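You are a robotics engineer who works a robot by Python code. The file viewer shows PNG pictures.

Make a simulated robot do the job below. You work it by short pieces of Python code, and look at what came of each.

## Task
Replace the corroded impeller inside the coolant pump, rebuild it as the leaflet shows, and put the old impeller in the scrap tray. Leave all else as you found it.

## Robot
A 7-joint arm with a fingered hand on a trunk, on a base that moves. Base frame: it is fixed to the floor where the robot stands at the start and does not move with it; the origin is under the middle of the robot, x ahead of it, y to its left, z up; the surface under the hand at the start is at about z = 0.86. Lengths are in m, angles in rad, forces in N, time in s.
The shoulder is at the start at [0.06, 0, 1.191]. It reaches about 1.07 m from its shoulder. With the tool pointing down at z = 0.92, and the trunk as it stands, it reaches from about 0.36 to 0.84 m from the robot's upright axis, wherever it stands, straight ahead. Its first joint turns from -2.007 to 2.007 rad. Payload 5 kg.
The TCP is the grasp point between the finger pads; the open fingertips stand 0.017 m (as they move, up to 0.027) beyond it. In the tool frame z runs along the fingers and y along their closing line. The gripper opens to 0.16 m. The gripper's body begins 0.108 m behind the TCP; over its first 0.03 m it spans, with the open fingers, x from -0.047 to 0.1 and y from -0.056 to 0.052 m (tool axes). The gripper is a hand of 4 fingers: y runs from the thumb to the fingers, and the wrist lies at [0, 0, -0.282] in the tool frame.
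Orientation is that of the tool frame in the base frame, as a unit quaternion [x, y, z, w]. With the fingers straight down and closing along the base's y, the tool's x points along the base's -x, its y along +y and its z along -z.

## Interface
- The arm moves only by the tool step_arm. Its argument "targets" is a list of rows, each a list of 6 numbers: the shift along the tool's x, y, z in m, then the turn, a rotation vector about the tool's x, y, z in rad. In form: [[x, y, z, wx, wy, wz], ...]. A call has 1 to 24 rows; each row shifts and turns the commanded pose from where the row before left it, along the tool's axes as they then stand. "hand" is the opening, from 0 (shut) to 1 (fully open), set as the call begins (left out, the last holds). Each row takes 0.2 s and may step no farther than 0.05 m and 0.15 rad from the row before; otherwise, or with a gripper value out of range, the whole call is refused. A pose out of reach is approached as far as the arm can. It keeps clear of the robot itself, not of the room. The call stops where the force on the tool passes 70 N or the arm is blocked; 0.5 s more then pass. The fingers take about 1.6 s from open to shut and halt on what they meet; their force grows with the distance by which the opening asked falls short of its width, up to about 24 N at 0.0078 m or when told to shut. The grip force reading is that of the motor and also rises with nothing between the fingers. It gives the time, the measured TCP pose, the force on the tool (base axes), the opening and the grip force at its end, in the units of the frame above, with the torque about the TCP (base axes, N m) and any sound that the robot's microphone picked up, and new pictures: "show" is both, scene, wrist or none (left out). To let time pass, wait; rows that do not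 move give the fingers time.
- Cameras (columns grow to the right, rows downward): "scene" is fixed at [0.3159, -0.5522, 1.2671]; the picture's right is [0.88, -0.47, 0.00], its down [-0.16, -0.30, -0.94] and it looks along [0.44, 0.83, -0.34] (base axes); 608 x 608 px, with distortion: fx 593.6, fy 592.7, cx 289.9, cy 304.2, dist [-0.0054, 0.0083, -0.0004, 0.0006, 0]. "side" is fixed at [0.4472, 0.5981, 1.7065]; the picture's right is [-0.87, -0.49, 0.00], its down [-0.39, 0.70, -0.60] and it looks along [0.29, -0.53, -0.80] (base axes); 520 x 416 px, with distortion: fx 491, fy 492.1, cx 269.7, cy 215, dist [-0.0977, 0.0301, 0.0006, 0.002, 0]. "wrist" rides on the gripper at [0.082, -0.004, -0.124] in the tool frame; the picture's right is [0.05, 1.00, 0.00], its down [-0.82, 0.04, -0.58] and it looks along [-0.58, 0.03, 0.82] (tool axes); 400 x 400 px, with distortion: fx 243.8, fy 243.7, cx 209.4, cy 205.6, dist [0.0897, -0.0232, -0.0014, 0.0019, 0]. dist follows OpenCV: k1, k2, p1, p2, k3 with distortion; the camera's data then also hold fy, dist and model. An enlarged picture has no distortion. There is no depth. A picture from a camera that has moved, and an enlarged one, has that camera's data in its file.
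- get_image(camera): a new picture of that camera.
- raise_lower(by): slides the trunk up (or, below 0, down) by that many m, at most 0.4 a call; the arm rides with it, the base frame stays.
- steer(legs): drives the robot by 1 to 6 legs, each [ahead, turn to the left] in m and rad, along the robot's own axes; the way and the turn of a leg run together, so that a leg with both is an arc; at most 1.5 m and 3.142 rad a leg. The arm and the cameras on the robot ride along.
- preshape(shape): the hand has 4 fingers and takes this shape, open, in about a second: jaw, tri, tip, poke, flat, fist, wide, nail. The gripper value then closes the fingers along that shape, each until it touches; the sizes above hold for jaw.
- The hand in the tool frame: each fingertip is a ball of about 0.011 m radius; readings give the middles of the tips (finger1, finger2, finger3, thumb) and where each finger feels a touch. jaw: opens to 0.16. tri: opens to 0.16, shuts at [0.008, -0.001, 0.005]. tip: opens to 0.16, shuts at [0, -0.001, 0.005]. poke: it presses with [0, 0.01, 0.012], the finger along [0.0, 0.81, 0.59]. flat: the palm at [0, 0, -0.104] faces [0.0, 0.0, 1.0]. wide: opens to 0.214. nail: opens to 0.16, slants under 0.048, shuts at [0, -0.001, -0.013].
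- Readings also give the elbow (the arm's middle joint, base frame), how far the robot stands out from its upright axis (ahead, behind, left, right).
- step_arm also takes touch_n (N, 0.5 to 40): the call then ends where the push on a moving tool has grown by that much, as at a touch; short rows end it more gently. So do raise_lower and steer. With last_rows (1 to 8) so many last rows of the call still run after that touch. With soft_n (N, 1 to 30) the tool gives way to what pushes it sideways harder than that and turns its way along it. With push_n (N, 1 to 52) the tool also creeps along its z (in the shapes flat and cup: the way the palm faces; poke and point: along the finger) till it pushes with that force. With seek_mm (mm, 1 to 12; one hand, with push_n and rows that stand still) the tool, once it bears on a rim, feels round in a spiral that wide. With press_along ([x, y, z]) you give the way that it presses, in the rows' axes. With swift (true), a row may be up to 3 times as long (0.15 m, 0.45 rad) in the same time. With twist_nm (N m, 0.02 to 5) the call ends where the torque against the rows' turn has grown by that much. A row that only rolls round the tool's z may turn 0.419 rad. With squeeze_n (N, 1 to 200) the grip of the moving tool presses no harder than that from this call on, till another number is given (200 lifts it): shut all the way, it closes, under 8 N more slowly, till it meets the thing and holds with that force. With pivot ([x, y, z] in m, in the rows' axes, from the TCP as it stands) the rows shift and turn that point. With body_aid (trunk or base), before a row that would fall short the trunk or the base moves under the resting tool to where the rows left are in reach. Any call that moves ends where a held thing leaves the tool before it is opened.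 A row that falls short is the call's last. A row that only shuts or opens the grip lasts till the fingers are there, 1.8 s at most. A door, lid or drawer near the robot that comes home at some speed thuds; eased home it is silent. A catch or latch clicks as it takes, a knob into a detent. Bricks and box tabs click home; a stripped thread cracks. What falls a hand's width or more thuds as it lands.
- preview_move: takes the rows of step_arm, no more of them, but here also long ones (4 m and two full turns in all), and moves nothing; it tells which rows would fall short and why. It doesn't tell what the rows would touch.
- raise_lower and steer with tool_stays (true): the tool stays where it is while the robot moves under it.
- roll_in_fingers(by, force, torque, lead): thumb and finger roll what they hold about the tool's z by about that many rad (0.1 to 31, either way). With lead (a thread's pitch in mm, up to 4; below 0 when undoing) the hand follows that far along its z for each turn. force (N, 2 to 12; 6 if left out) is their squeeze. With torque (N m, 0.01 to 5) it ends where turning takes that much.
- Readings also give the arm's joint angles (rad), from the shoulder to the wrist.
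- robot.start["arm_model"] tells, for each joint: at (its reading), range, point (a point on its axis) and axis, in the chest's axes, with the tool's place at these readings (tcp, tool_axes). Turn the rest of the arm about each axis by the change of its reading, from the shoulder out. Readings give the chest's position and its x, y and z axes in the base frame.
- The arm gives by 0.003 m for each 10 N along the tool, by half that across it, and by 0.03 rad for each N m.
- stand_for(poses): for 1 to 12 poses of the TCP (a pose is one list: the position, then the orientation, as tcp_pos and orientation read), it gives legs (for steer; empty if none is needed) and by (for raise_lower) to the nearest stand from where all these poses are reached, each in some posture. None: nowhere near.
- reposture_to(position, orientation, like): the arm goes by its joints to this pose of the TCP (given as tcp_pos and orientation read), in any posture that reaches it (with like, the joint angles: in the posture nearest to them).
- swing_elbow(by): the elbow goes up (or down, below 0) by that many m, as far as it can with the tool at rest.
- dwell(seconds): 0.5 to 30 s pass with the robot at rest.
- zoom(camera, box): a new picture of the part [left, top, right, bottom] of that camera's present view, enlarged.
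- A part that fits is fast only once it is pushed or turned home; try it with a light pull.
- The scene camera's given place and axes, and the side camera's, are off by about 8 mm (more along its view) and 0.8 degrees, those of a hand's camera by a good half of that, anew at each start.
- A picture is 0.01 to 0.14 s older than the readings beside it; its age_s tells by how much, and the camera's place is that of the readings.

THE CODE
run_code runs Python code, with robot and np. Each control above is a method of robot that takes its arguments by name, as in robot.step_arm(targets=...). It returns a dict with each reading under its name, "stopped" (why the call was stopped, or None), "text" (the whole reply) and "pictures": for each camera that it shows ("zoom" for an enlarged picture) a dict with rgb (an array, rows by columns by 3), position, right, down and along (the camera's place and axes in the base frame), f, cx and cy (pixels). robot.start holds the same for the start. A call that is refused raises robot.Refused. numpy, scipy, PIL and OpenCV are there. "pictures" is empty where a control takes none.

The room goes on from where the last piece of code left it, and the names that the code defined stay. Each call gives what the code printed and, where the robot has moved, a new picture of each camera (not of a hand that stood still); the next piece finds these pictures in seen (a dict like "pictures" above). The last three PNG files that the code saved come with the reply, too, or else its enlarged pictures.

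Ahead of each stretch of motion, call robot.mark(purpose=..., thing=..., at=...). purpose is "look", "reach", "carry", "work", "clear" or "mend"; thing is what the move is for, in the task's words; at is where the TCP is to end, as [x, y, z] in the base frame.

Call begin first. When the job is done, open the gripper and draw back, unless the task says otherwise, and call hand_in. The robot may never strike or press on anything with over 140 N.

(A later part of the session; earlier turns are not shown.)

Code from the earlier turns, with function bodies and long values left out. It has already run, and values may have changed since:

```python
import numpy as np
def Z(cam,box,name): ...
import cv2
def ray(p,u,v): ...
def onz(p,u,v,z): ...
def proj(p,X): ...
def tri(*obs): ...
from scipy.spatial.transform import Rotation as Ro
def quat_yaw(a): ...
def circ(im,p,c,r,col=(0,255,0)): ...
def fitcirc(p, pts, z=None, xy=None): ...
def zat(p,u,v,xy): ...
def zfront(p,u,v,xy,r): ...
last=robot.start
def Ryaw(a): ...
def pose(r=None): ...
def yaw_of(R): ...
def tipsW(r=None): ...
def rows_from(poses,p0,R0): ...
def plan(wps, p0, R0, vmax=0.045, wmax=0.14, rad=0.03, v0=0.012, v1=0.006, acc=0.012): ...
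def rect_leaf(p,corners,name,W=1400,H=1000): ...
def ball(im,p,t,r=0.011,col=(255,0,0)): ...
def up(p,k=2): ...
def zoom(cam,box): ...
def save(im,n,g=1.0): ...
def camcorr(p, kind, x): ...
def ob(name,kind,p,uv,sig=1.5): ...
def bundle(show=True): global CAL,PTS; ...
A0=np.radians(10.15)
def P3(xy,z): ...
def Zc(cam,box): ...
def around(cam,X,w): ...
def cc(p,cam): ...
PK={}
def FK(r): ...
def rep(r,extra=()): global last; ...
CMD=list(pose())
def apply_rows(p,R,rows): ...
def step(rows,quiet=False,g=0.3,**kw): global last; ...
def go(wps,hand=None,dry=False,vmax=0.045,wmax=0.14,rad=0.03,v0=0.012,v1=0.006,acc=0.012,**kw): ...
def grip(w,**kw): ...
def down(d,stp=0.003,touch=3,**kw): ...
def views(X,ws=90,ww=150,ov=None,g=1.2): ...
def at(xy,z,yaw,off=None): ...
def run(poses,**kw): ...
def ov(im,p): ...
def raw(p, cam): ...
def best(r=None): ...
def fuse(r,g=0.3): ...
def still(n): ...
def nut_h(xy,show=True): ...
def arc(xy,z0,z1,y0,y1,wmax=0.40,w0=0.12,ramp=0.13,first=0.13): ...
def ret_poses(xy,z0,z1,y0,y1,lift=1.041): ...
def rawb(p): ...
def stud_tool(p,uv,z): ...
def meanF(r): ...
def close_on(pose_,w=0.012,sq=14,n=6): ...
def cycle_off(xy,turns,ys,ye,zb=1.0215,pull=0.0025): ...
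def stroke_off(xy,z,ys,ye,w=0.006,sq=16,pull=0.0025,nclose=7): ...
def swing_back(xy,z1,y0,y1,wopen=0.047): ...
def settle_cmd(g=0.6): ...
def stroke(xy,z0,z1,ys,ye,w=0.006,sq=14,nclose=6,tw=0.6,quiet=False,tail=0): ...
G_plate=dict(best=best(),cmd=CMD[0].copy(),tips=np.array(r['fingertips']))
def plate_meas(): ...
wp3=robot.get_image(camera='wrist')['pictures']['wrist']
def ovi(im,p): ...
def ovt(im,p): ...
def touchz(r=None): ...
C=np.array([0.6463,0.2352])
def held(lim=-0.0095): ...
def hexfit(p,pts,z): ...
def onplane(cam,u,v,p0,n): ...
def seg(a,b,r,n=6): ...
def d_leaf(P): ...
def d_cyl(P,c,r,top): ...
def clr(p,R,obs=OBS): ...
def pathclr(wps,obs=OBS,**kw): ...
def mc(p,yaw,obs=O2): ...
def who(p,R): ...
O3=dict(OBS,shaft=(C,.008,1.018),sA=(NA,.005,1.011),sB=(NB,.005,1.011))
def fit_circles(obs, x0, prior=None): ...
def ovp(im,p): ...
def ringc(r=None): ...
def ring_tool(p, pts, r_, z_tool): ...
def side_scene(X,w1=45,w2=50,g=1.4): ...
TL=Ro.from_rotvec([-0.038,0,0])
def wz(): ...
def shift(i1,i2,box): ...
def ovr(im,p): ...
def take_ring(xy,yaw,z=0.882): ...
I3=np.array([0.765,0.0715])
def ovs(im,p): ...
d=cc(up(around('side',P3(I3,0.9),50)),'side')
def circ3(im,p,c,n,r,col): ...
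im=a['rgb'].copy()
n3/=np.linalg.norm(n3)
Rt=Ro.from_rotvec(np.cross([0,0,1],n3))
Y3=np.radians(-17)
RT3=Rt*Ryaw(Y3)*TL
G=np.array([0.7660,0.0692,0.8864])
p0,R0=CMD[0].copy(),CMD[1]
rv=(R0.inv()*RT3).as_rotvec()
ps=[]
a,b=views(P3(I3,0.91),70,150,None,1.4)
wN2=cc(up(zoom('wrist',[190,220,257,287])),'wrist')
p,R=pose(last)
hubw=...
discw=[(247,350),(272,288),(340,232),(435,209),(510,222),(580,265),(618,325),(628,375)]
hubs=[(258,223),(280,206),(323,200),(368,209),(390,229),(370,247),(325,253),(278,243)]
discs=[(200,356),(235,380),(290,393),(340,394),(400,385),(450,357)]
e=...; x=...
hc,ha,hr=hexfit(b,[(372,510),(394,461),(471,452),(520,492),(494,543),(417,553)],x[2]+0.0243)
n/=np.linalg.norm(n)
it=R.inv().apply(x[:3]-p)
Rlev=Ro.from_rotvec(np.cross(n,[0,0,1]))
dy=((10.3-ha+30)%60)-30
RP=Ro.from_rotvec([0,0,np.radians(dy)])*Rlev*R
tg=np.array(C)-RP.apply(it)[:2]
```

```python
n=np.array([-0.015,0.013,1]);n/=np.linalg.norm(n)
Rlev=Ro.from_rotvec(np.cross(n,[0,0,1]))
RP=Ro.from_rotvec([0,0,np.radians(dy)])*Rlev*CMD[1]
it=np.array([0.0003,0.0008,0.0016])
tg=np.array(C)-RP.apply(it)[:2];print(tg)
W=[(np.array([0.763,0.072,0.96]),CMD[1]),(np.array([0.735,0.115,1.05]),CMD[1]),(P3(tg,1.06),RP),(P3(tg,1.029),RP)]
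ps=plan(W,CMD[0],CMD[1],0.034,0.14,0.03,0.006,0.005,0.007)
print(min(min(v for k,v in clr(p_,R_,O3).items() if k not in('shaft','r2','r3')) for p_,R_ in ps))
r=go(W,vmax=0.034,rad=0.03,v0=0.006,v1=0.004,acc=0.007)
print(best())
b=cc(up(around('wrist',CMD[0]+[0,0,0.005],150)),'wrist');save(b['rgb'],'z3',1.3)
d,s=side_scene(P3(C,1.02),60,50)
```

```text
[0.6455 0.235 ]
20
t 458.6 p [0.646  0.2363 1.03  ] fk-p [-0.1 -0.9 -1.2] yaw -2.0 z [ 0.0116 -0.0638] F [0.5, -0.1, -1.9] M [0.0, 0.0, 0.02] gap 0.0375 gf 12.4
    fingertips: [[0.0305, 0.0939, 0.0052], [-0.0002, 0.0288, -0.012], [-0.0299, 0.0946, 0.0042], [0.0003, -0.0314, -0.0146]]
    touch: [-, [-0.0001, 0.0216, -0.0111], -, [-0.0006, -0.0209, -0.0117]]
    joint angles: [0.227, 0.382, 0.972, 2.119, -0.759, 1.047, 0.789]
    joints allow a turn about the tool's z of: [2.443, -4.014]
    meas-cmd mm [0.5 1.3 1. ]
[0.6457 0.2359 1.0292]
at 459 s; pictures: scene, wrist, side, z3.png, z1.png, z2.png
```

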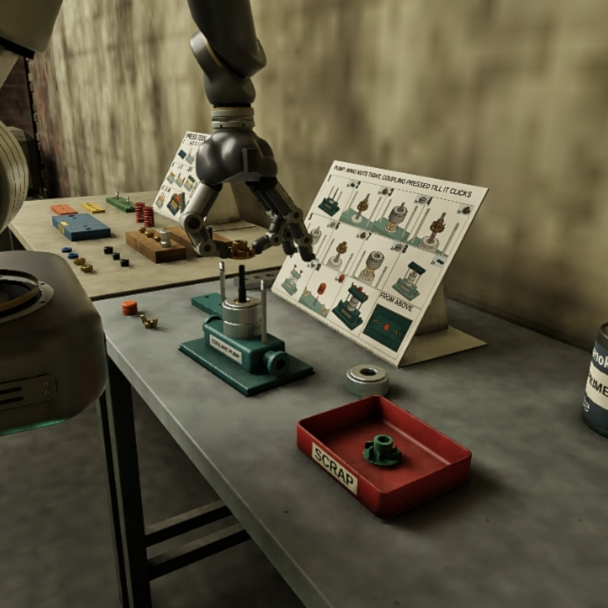

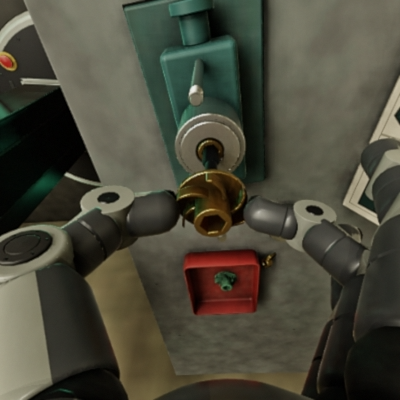

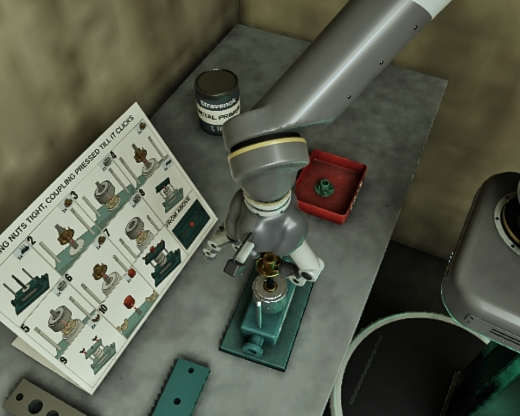

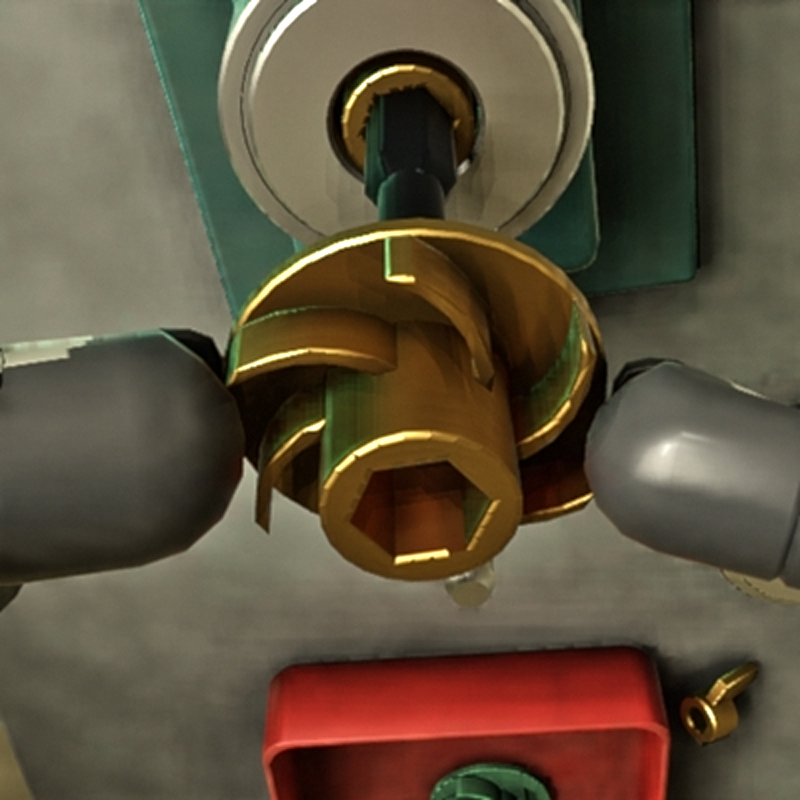

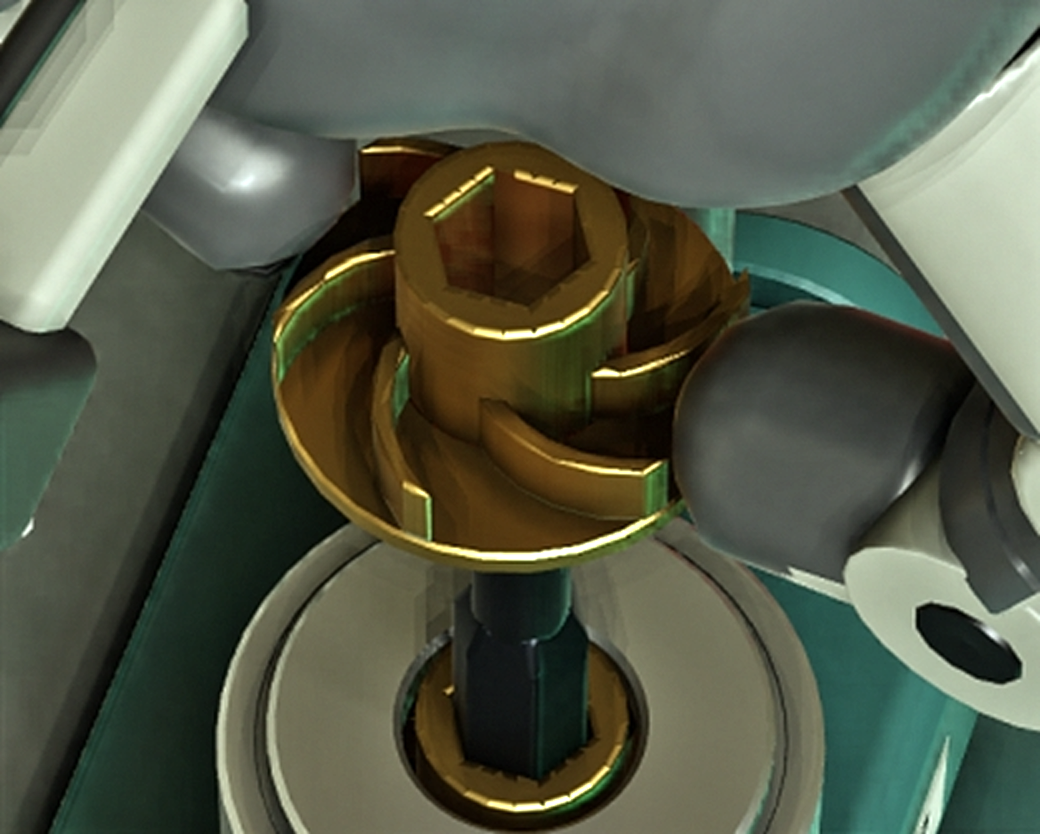

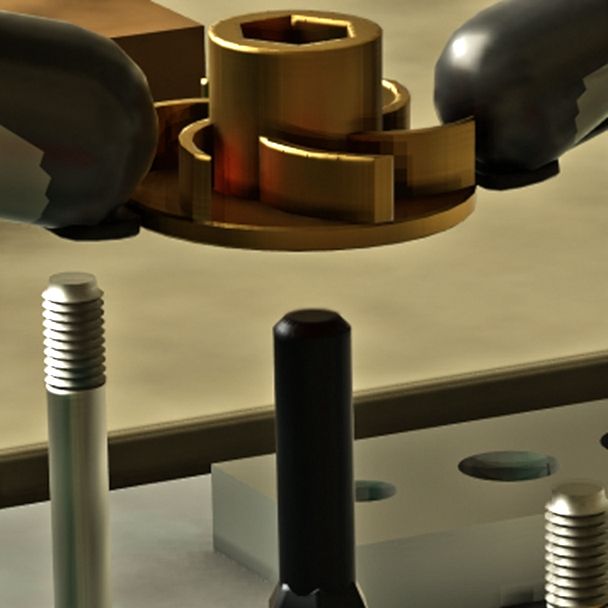

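```python
settle_cmd(0.5)
xy=CMD[0][:2]+[0.0004,-0.0024]
zs=[1.026,1.022,1.018,1.013,1.008,1.003,0.998,0.993,0.989,0.985,0.981,0.977,0.973,0.969,0.966,0.964,0.9625,0.961,0.9595]
r=run([(P3(xy,z),RP) for z in zs],touch_n=4,g=0.2)
print(r['stopped'],best())
a,b=views(P3(C,0.974),70,150,None,1.3)
```

```text
t 462.8 p [0.6464 0.2324 0.9607] fk-p [ 1.2  0.1 -0.8] yaw -2.0 z [ 0.0116 -0.0638] F [-1.5, 0.7, 2.3] M [-0.01, -0.03, 0.03] gap 0.0369 gf 12.4
    fingertips: [[0.0305, 0.0939, 0.0052], [-0.0002, 0.0288, -0.012], [-0.0299, 0.0946, 0.0042], [0.0003, -0.0314, -0.0146]]
    touch: [-, [0.0004, 0.0206, -0.0115], -, [0.0, -0.0221, -0.0117]]
    joint angles: [0.126, 0.52, 0.857, 2.161, -0.897, 0.899, 0.981]
    joints allow a turn about the tool's z of: [4.363, -4.189]
    meas-cmd mm [ 0.4 -0.8  1.2]
None [0.6467 0.2325 0.9601]
at 463 s; pictures: scene, wrist, side, z1.png, z2.png
```

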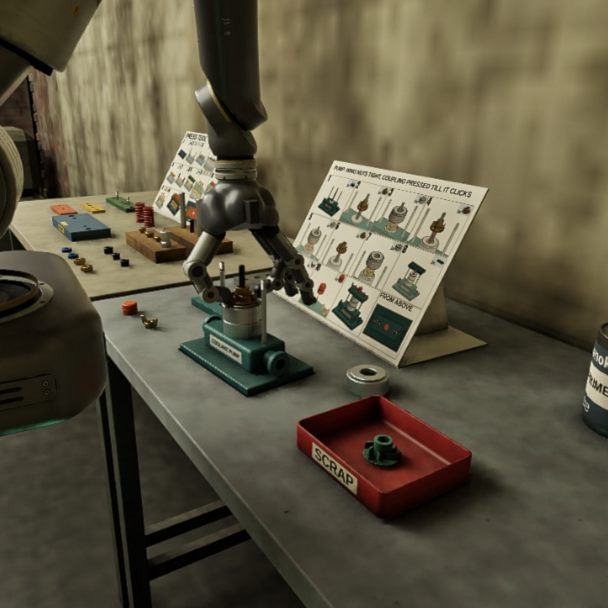

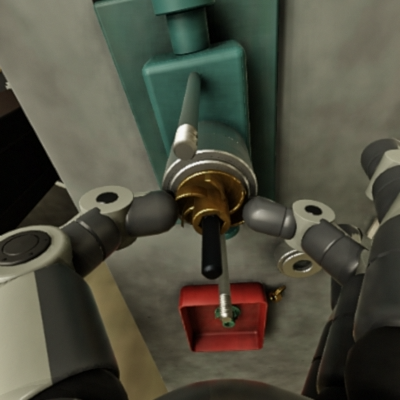

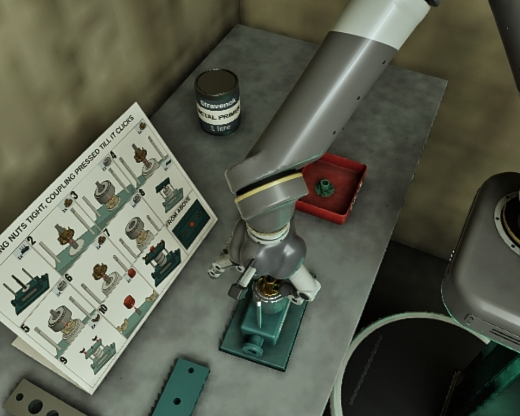

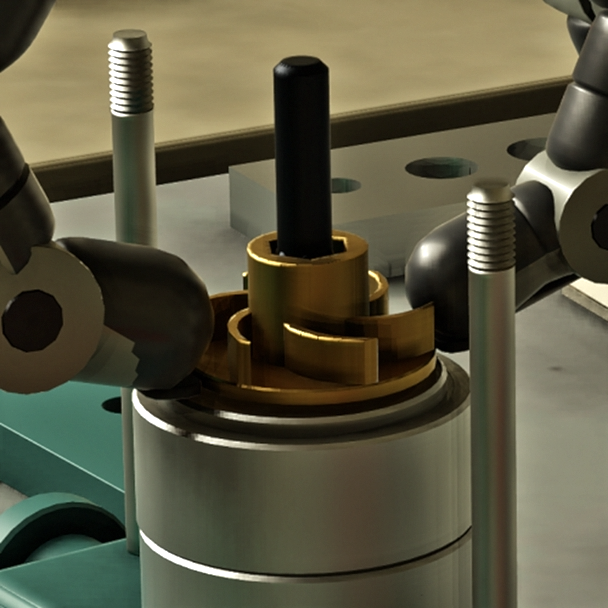

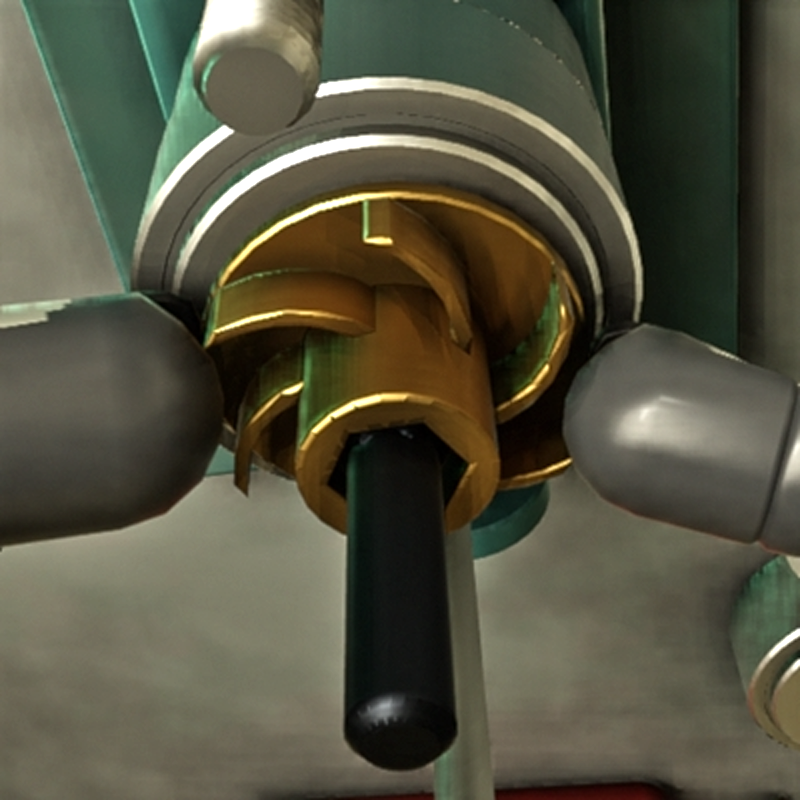

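```python
robot.mark(purpose='clear',thing='impeller',at=[C[0],C[1],1.045])
r=step(still(3),hand=0.049/0.16,g=0.3,quiet=True)
a=cc(around('scene',P3(C,0.974),70),'scene');save(a['rgb'],'z3',1.4);print('hub top',zat(a,308,247,C))
r=go([(P3(CMD[0][:2],1.03),Ryaw(0.02)),(np.array([0.67,0.205,1.055]),Ryaw(0.1))],rad=0.015,quiet=True)
r=robot.preshape(shape='jaw')
R3c=np.array([0.7655,0.0715])
robot.mark(purpose='reach',thing='ring',at=[*R3c,0.882])
r=go([(np.array([0.745,0.10,1.045]),Ryaw(A0)),(P3(R3c,0.98),Ryaw(A0)),(P3(R3c,0.92),Ryaw(A0))],hand=0.076/0.16,vmax=0.028,rad=0.04,v1=0.004,acc=0.007)
def ovr(im,p):
    circ(im,p,[*R3c,0.8615],0.030);circ(im,p,[*R3c,0.8889],0.0125,(255,0,0));circ(im,p,[*R3c,0.8889],0.0235,(255,0,0))
a,b=views(P3(R3c,0.88),70,150,ovr,1.4)
print(best())
```

```text
hub top [0.6476 0.2347 0.9849]
t 469.8 p [0.7651 0.0717 0.9186] fk-p [-1.2 -0.1 -0.8] yaw 10.0 z [-0.0059  0.0023] F [0.2, 0.7, 0.2] M [0.0, -0.01, -0.01] gap 0.076 gf 0.0
    fingertips: [[0.0303, 0.0474, 0.0063], [-0.0002, 0.0483, 0.0069], [-0.0302, 0.0473, 0.0073], [0.0002, -0.0508, 0.0035]]
    joint angles: [0.497, 0.696, 0.782, 2.023, -0.96, 0.853, 0.349]
    joints allow a turn about the tool's z of: [4.712, -3.491]
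    meas-cmd mm [-0.4  0.2 -1.4]
[0.7643 0.0716 0.918 ]
at 470 s; pictures: scene, wrist, side, z3.png, z1.png, z2.png
```

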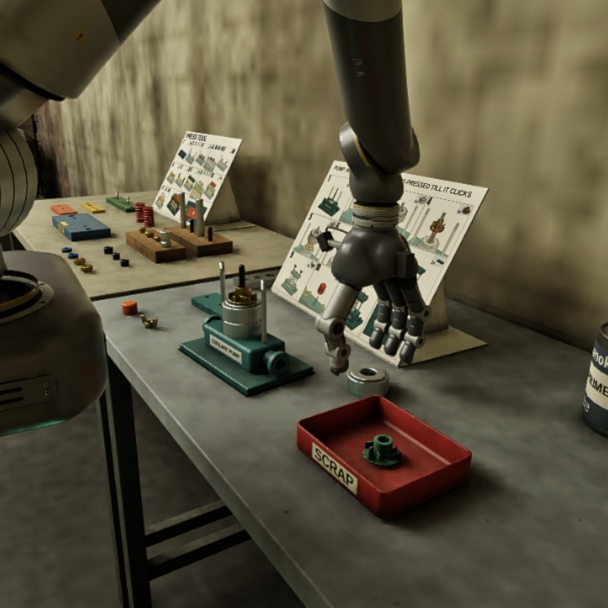

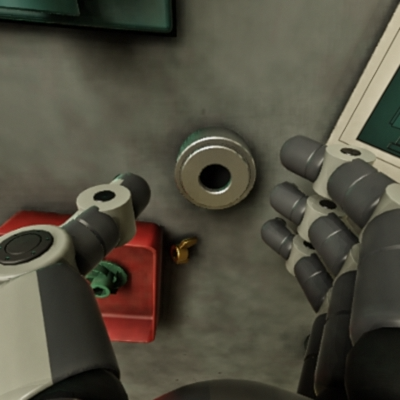

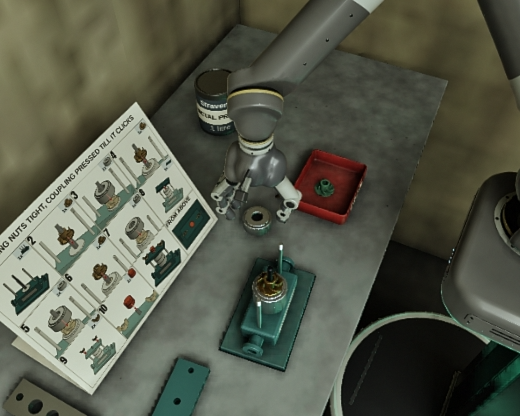

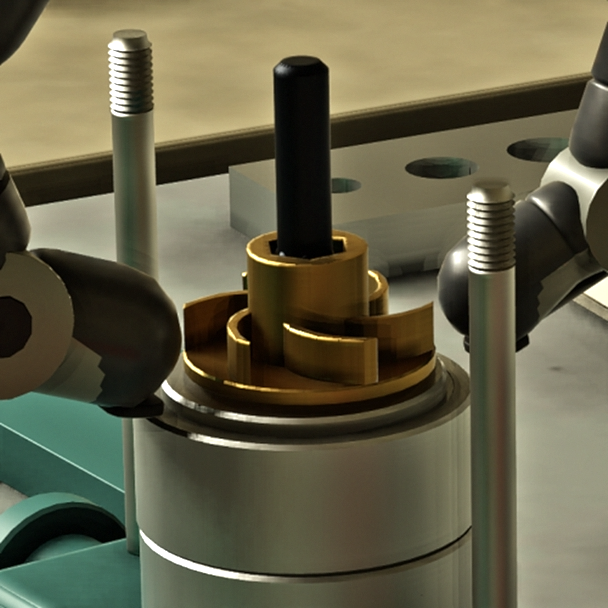

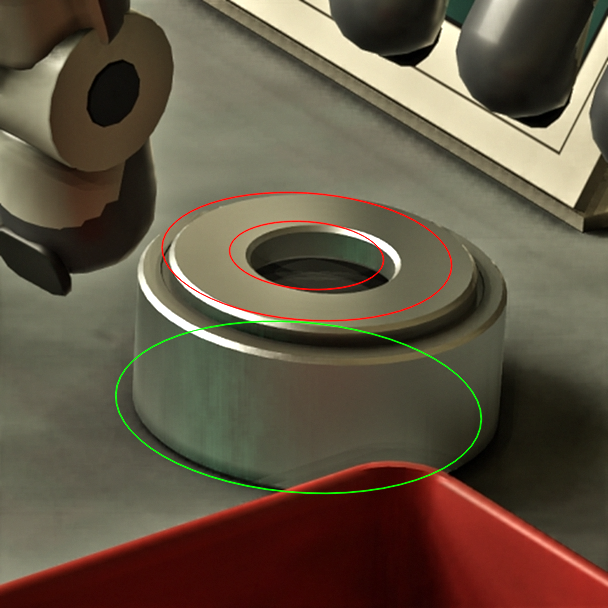

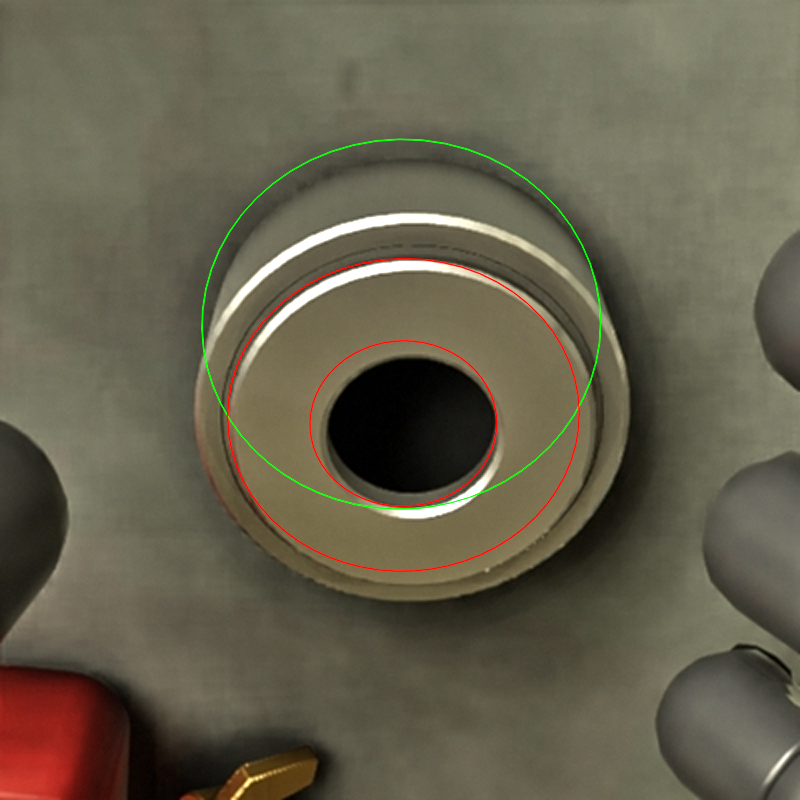

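```python
ok=take_ring((0.7675,0.0703),A0)
rc=ringc();print(ok,rc.round(4))
robot.mark(purpose='carry',thing='ring',at=[C[0],C[1],0.980])
if ok:
    tg=np.array(C)-Ryaw(A0).apply([rc[0],rc[1]+0.0007,0])[:2]
    W=[(np.array([0.766,0.072,0.95]),Ryaw(A0)),(np.array([0.735,0.115,1.06]),Ryaw(A0)),(P3(tg,1.078),Ryaw(A0)),(P3(tg,1.04),Ryaw(A0)),(P3(tg,1.005),Ryaw(A0))]
    r=go(W[:4],rad=0.03,v0=0.006,acc=0.008,v1=0.006,vmax=0.04,quiet=True)
    rc=ringc();e=best()[:2]+Ryaw(A0).apply([rc[0],rc[1],0])[:2]-C;print(rc.round(4),'ring at',e.round(4))
    xy=CMD[0][:2]-0.7*e
    r=run([(P3(xy,z),Ryaw(A0)) for z in (1.033,1.024,1.015,1.007,1.001,0.997,0.995)],g=0.3)
    rc=ringc();e=best()[:2]+Ryaw(A0).apply([rc[0],rc[1],0])[:2]-C;print(rc.round(4),'ring at',e.round(4))
d,s=side_scene(P3(C,1.0),60,50)
```

```text
err [-0.1  0.1 -1.5]
t 473.7 p [0.7686 0.0692 0.8799] fk-p [-0.3  0.1  1.3] yaw 10.0 z [ 0.0031 -0.0026] F [-0.9, -0.1, -0.4] M [0.02, -0.01, -0.03] gap 0.0437 gf 23.6
    mean force: [-0.09, -0.07, 0.09]
    fingertips: [[0.0303, 0.0238, 0.0058], [-0.0005, 0.0383, 0.0064], [-0.0299, 0.0198, 0.0055], [0.0005, -0.0388, 0.004]]
    touch: [[0.0238, 0.0196, 0.0061], [0.0011, 0.0303, 0.0055], [-0.0232, 0.0155, 0.0064], [0.0015, -0.0294, 0.0037]]
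    joint angles: [0.45, 0.764, 0.717, 2.014, -1.026, 0.784, 0.431]
    joints allow a turn about the tool's z of: [4.712, -3.491]
    meas-cmd mm [ 1.1 -1.1 -1.6]
True [ 0.0017 -0.0005  0.0381]
[ 0.0018 -0.0006  0.038 ] ring at [0.0008 0.0005]
t 478.3 p [0.6481 0.2335 0.9954] fk-p [-1.  -0.3 -0.5] yaw 10.0 z [ 0.0015 -0.0013] F [-0.5, 0.2, -2.4] M [-0.03, 0.0, 0.05] gap 0.0437 gf 24.1
    fingertips: [[0.0303, 0.0238, 0.0058], [-0.0005, 0.0383, 0.0064], [-0.0297, 0.0196, 0.0062], [0.0005, -0.0388, 0.004]]
    touch: [[0.0237, 0.0192, 0.006], [0.0009, 0.03, 0.0062], [-0.0242, 0.0149, 0.0053], [0.0022, -0.0293, 0.0039]]
    joint angles: [0.284, 0.463, 0.993, 2.171, -0.803, 0.916, 0.658]
    joints allow a turn about the tool's z of: [2.618, -3.84]
    meas-cmd mm [1.8 0.2 0.4]
[ 0.0018 -0.0006  0.038 ] ring at [ 0.0001 -0.0001]
at 478 s; pictures: scene, wrist, side, z1.png, z2.png
```

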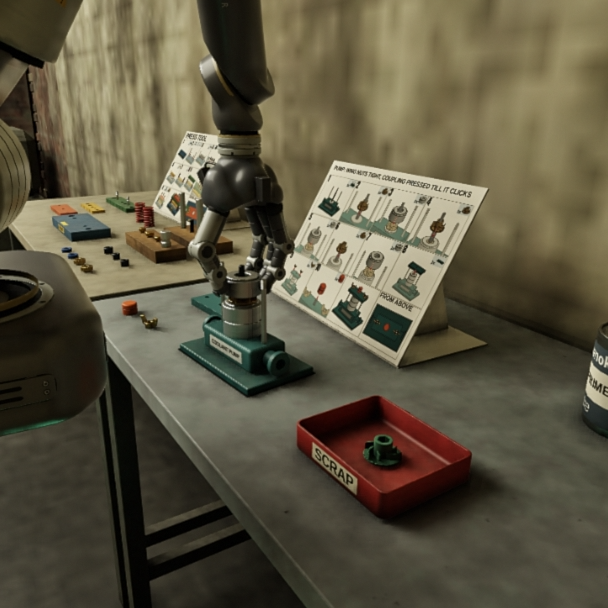

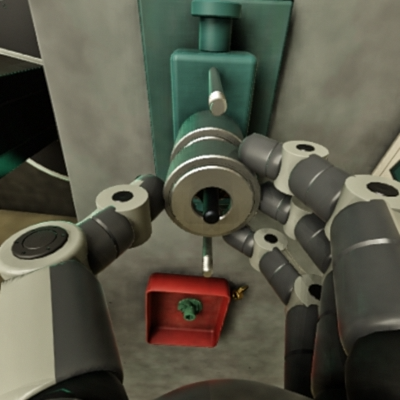

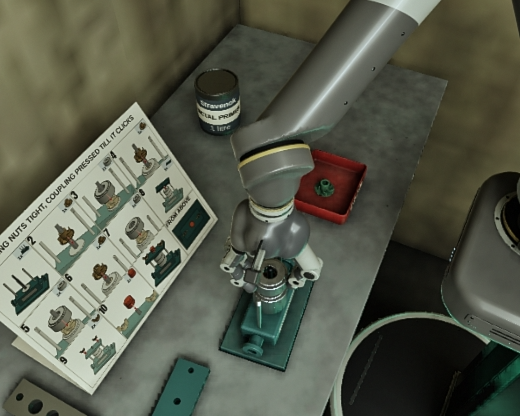

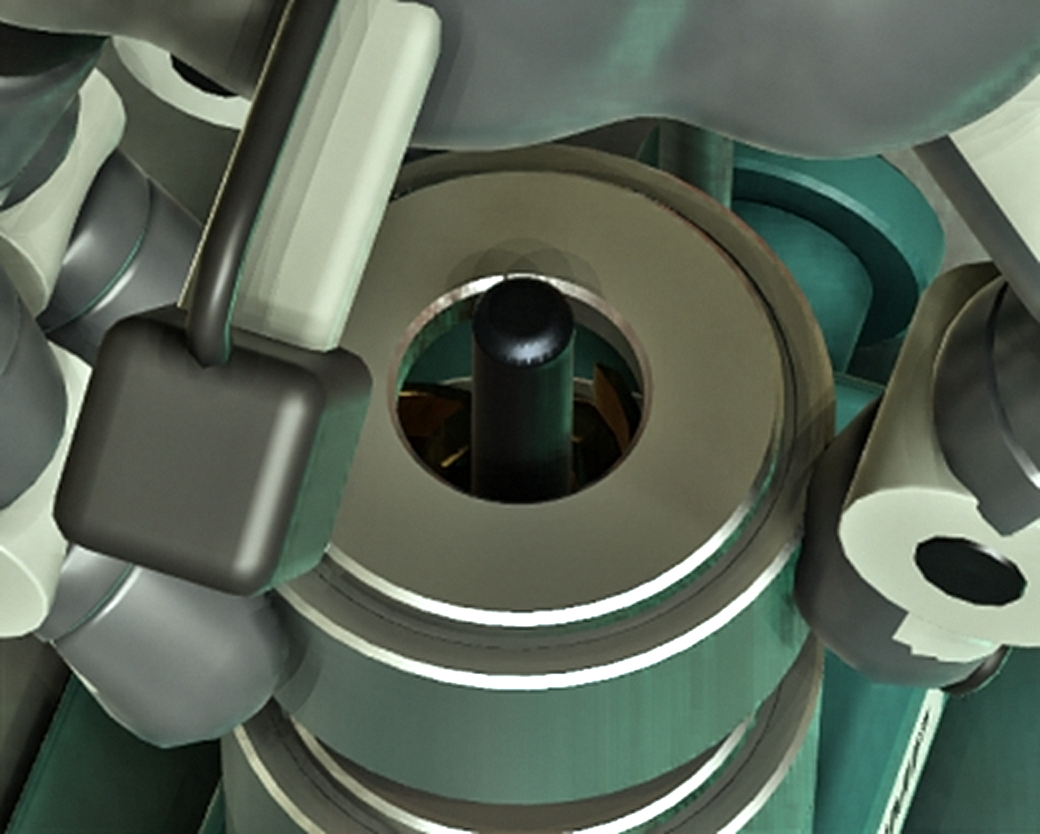

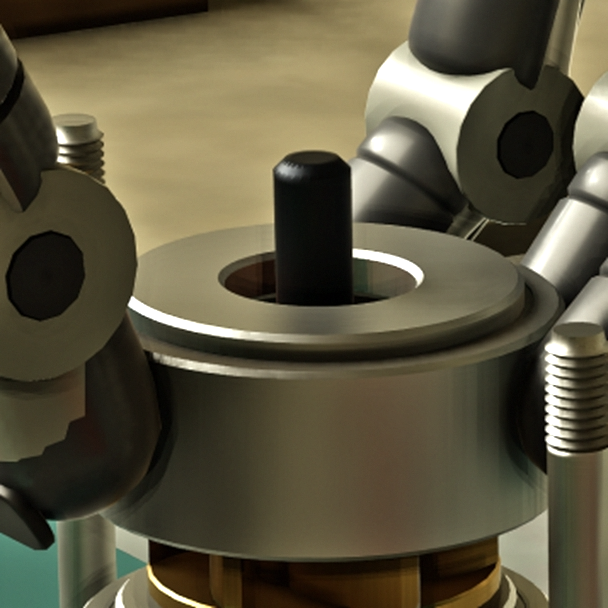

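```python
xy=CMD[0][:2]+[-0.0008,0.0006]
zs=[0.992,0.989,0.986,0.984,0.982,0.9805,0.979,0.9775,0.976,0.975]
r=run([(P3(xy,z),Ryaw(A0)) for z in zs],touch_n=5,g=0.2)
print(r['stopped'],best())
a,b=views(P3(C,0.974),70,170,None,1.4)
print(PK['plate_pose'],G_plate['best'],G_plate.get('tips'))
```

```text
t 480.7 p [0.6458 0.234  0.979 ] fk-p [-0.6 -0.3 -0.5] yaw 10.6 z [0.0013 0.0015] F [0.1, -0.4, -1.8] M [0.02, -0.05, 0.01] gap 0.0436 gf 23.7
    fingertips: [[0.0303, 0.0238, 0.0058], [-0.0005, 0.0383, 0.0064], [-0.0297, 0.0196, 0.0062], [0.0005, -0.0388, 0.004]]
    touch: [[0.0243, 0.0186, 0.006], [0.001, 0.0305, 0.0068], [-0.0244, 0.0152, 0.0066], [0.0019, -0.0301, 0.0051]]
    joint angles: [0.25, 0.494, 0.956, 2.18, -0.829, 0.881, 0.693]
    joints allow a turn about the tool's z of: [4.712, -3.84]
    stopped in row 9: the force on the tool changed by as much as was asked; the commanded pose now lies on the row's line, as far along as the tool got
    meas-cmd mm [-0.   0.1  0. ]
stopped in row 9: the force on the tool changed by as much as was asked; the commanded pose now lies on the row's line, as far along as the tool got [0.6452 0.2339 0.9785]
(array([0.6982, 0.4592, 0.8788]), np.float64(0.1841374009852106)) [0.6474 0.2345 1.0021] [[ 0.0299  0.0373  0.0065]
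 [-0.0002  0.0368  0.0054]
 [-0.0296  0.0368  0.0058]
 [ 0.0002 -0.0389  0.0038]]
at 481 s; pictures: scene, wrist, side, z1.png, z2.png
```

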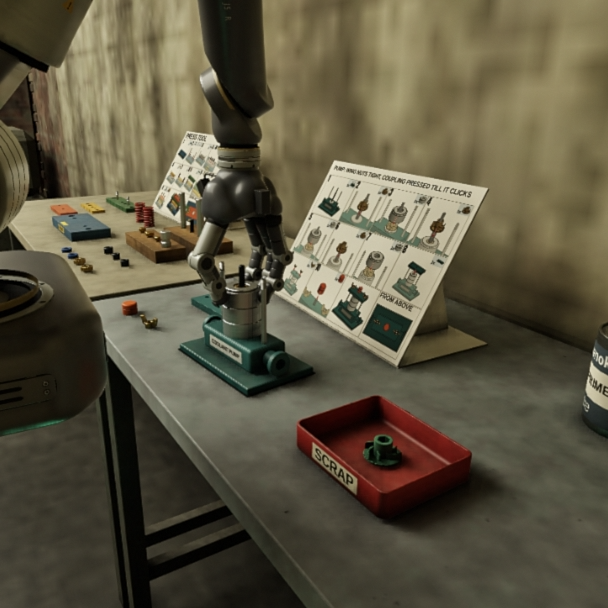

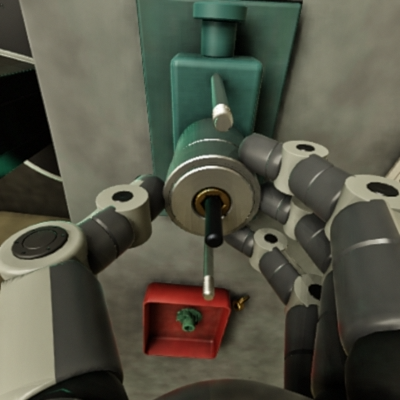

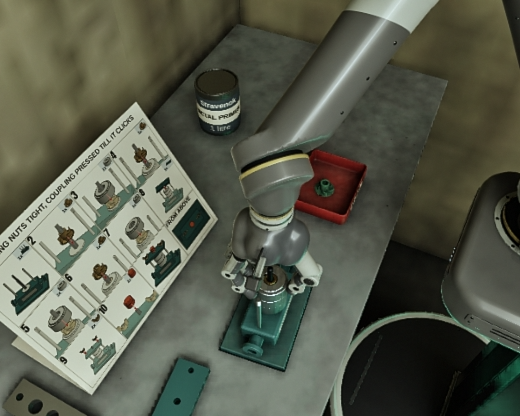

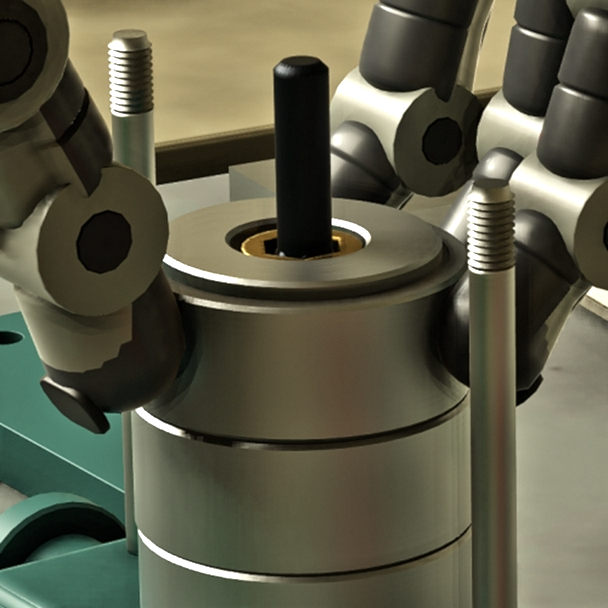

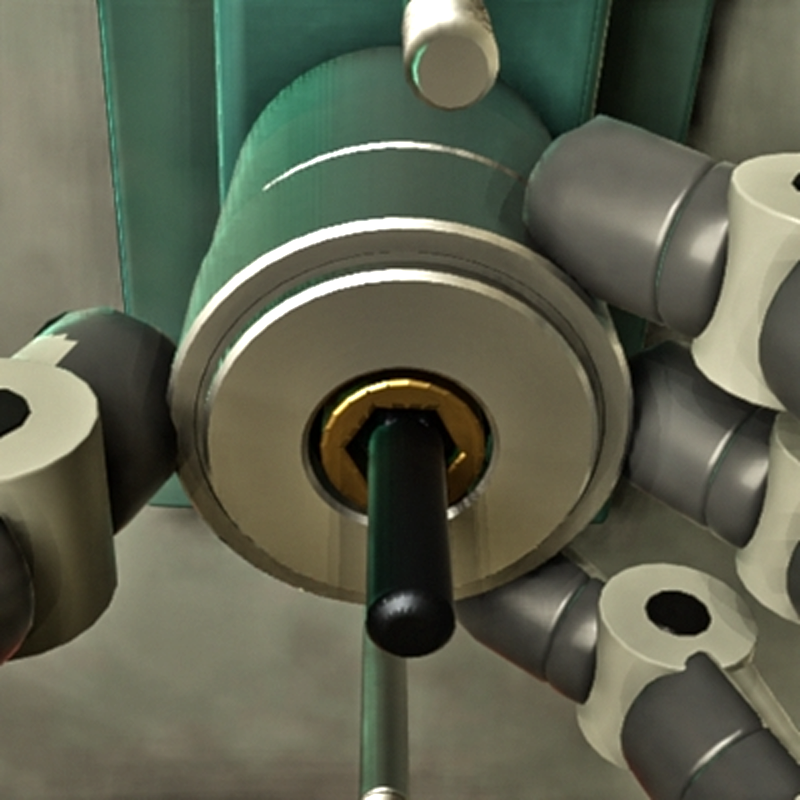

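```python
robot.mark(purpose='clear',thing='ring',at=[C[0],C[1],1.05])
r=step(still(4),hand=0.074/0.16,g=0.3,quiet=True)
a=cc(around('scene',P3(C,0.96),110),'scene');save(a['rgb'],'z3',1.4)
PL=np.array([0.6982,0.4592]);YP=np.radians(10.4)
robot.mark(purpose='reach',thing='top plate',at=[*PL,0.879])
r=go([(P3(CMD[0][:2],1.06),Ryaw(A0)),(np.array([0.68,0.39,1.04]),Ryaw(YP)),(P3(PL,0.97),Ryaw(YP)),(P3(PL,0.905),Ryaw(YP))],rad=0.028,v1=0.004,acc=0.01)
w=cc(up(robot.get_image(camera='wrist')['pictures']['wrist']),'wrist')
w3=up(wp3) if 'f' in wp3 else None
save(np.hstack([w['rgb'],w3['rgb']]),'z1',1.4)
d=cc(up(around('side',P3(PL,0.874),130)),'side');save(d['rgb'],'z2',1.4);print(best())
```

```text
t 485.3 p [0.6991 0.4569 0.9043] fk-p [ 0.3 -0.1 -1. ] yaw 10.6 z [-0.0015  0.0013] F [-0.5, -0.9, 0.3] M [0.0, 0.01, -0.02] gap 0.074 gf 0.0
    fingertips: [[0.0298, 0.0475, 0.0056], [-0.0004, 0.0484, 0.0072], [-0.0308, 0.0473, 0.0063], [0.0003, -0.0495, 0.0043]]
    joint angles: [-0.342, 0.96, 0.747, 1.543, -1.054, 1.108, 0.852]
    joints allow a turn about the tool's z of: [3.84, -3.84]
    meas-cmd mm [ 0.9 -2.3 -0.7]
[0.699  0.4568 0.9036]
at 485 s; pictures: scene, wrist, side, z3.png, z1.png, z2.png
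```

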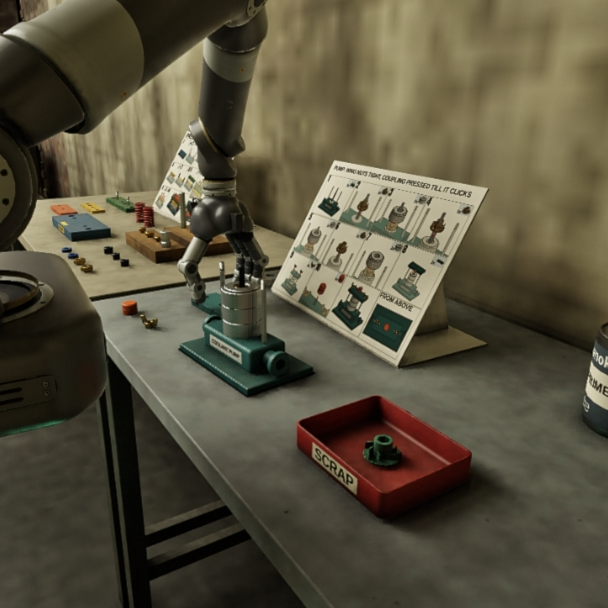

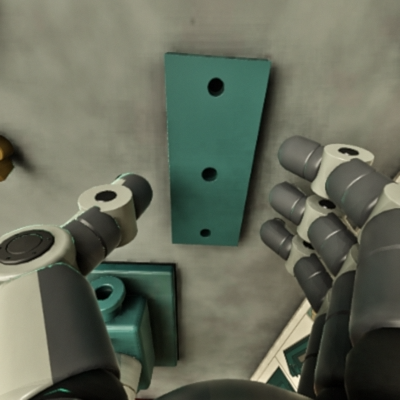

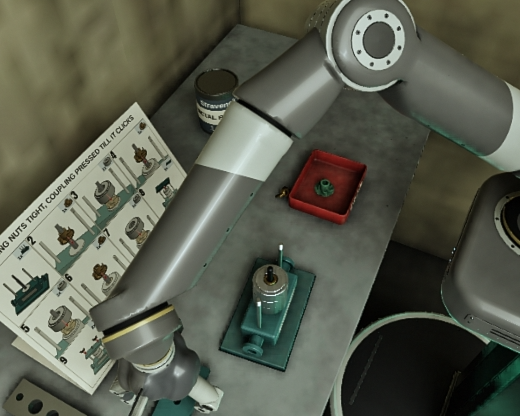

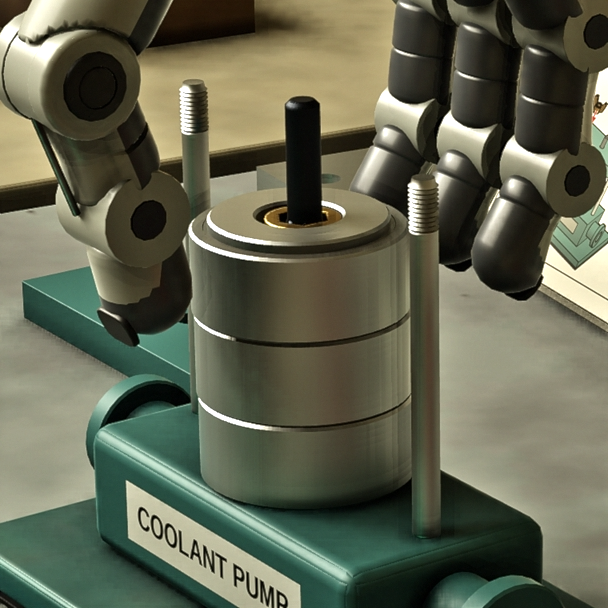

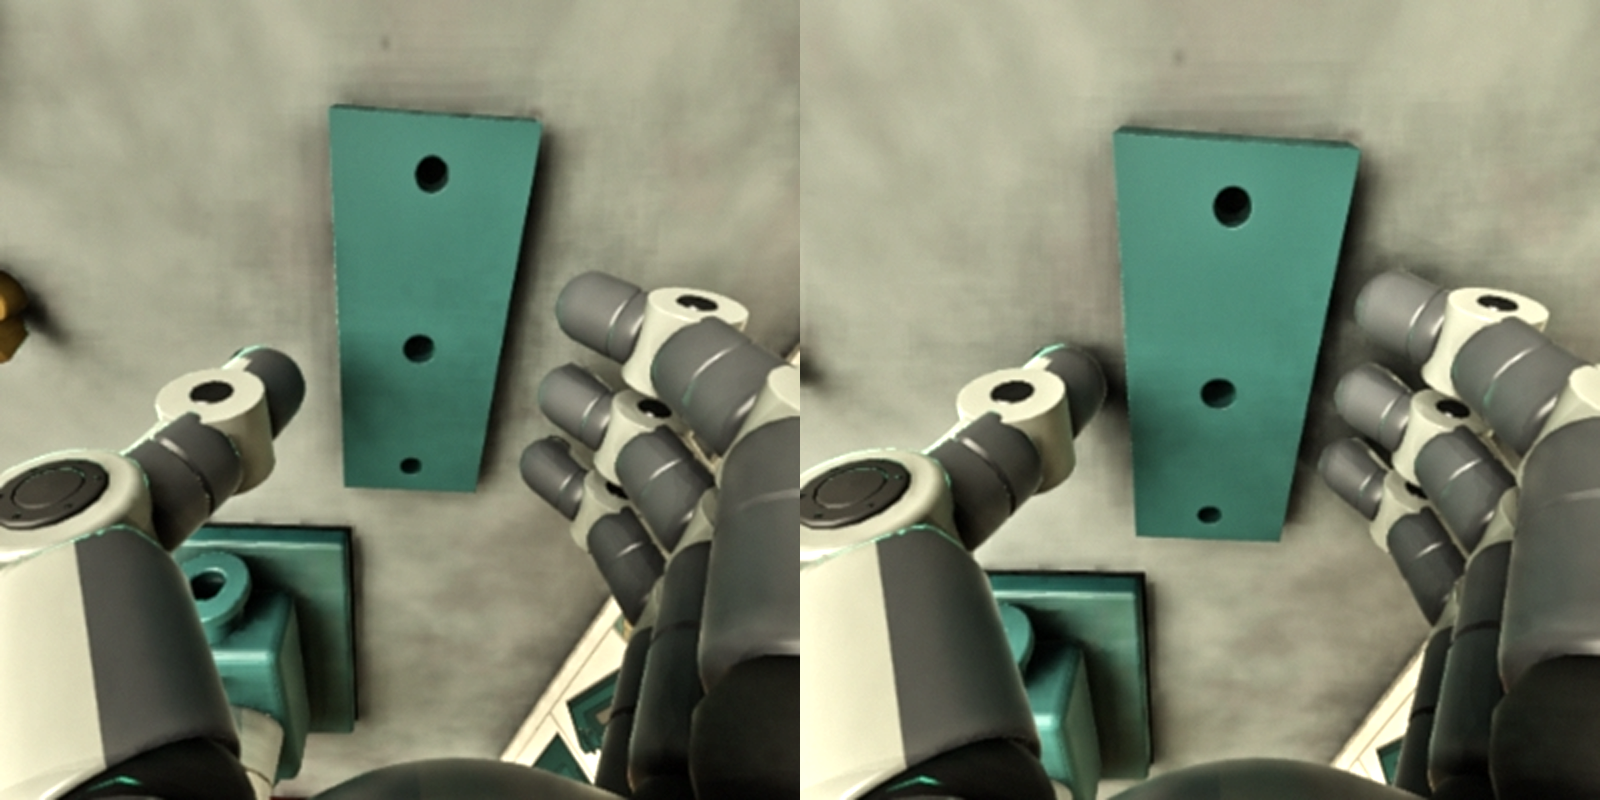

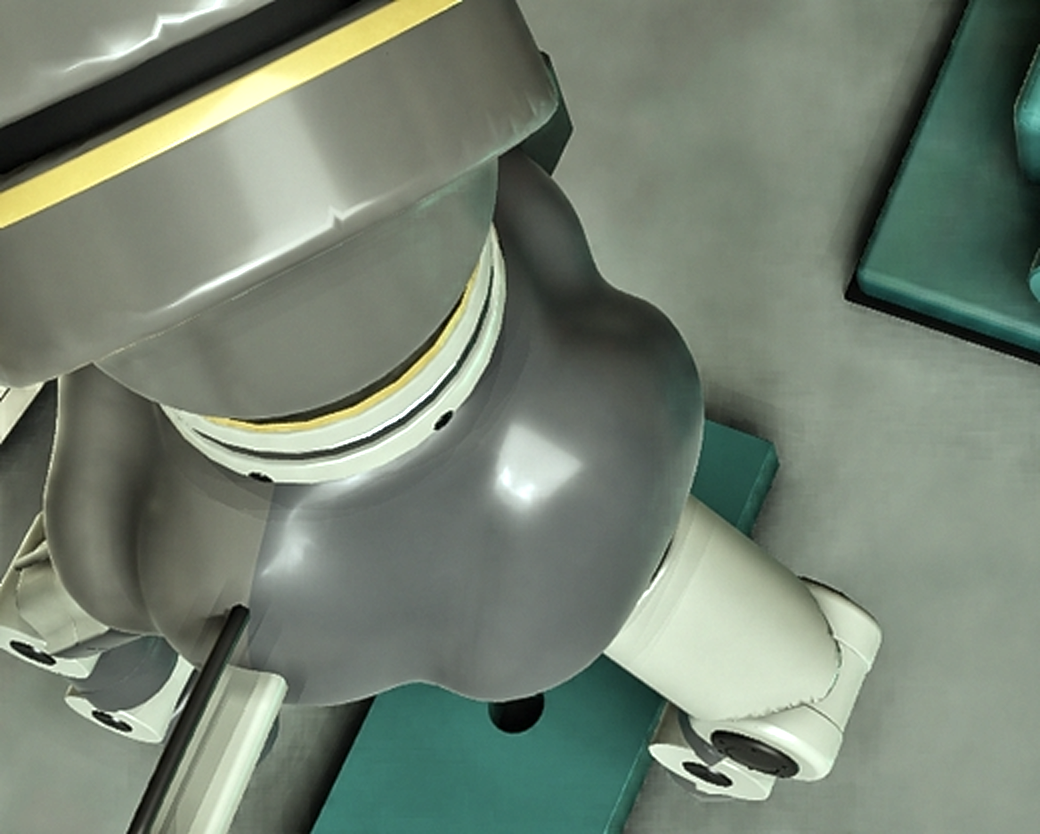

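```python
Hs=np.array([onz(w,u,v,0.8755)[:2] for u,v in ((431,174),(418,348),(410,465))]);print(Hs.round(4),np.linalg.norm(np.diff(Hs,axis=0),axis=1))
ang=np.degrees(np.arctan2(*(Hs[0]-Hs[2])[::-1]))-90;print(ang)
w3c=cc(w3,'wrist');Hs3=np.array([onz(w3c,u-800,v,0.8755)[:2] for u,v in ((1232,206),(1217,393),(1209,514))]);print(Hs3.round(4))
off=best()[:2]-np.array(last['tcp_pos'][:2])
PG=Hs[1]+off+0.0008*np.array([np.cos(YP),np.sin(YP)]);print(PG,PL)
settle_cmd(0.7)
r=run([(P3(PG,z),Ryaw(YP)) for z in (0.899,0.894,0.889,0.885,0.882,0.880,0.879,0.878,0.877,0.876)],touch_n=2,g=0.4)
print(best())
```

```text
[[0.6886 0.5143]
 [0.6975 0.4595]
 [0.7068 0.4047]] [0.0555 0.0556]
9.424648142885516
[[0.6889 0.5139]
 [0.6977 0.4591]
 [0.7071 0.4046]]
[0.6982 0.4596] [0.6982 0.4592]
t 487.9 p [0.6976 0.4617 0.8789] fk-p [-0.1 -0.6 -0.1] yaw 10.6 z [0.0013 0.0015] F [-0.4, 0.1, 1.4] M [0.07, -0.06, 0.01] gap 0.0739 gf 0.0
    fingertips: [[0.0298, 0.0475, 0.0056], [0.0005, 0.0478, 0.0054], [-0.0308, 0.0473, 0.0063], [0.0003, -0.0495, 0.0043]]
    touch: [-, [-0.001, 0.0485, 0.0185], -, -]
    joint angles: [-0.367, 0.998, 0.721, 1.534, -1.065, 1.068, 0.883]
    joints allow a turn about the tool's z of: [3.84, -3.84]
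    stopped in row 10: the force on the tool changed by as much as was asked; the commanded pose now lies on the row's line, as far along as the tool got
    meas-cmd mm [-0.6  2.1  0. ]
[0.6973 0.4614 0.8786]
at 488 s; pictures: scene, wrist, side
```

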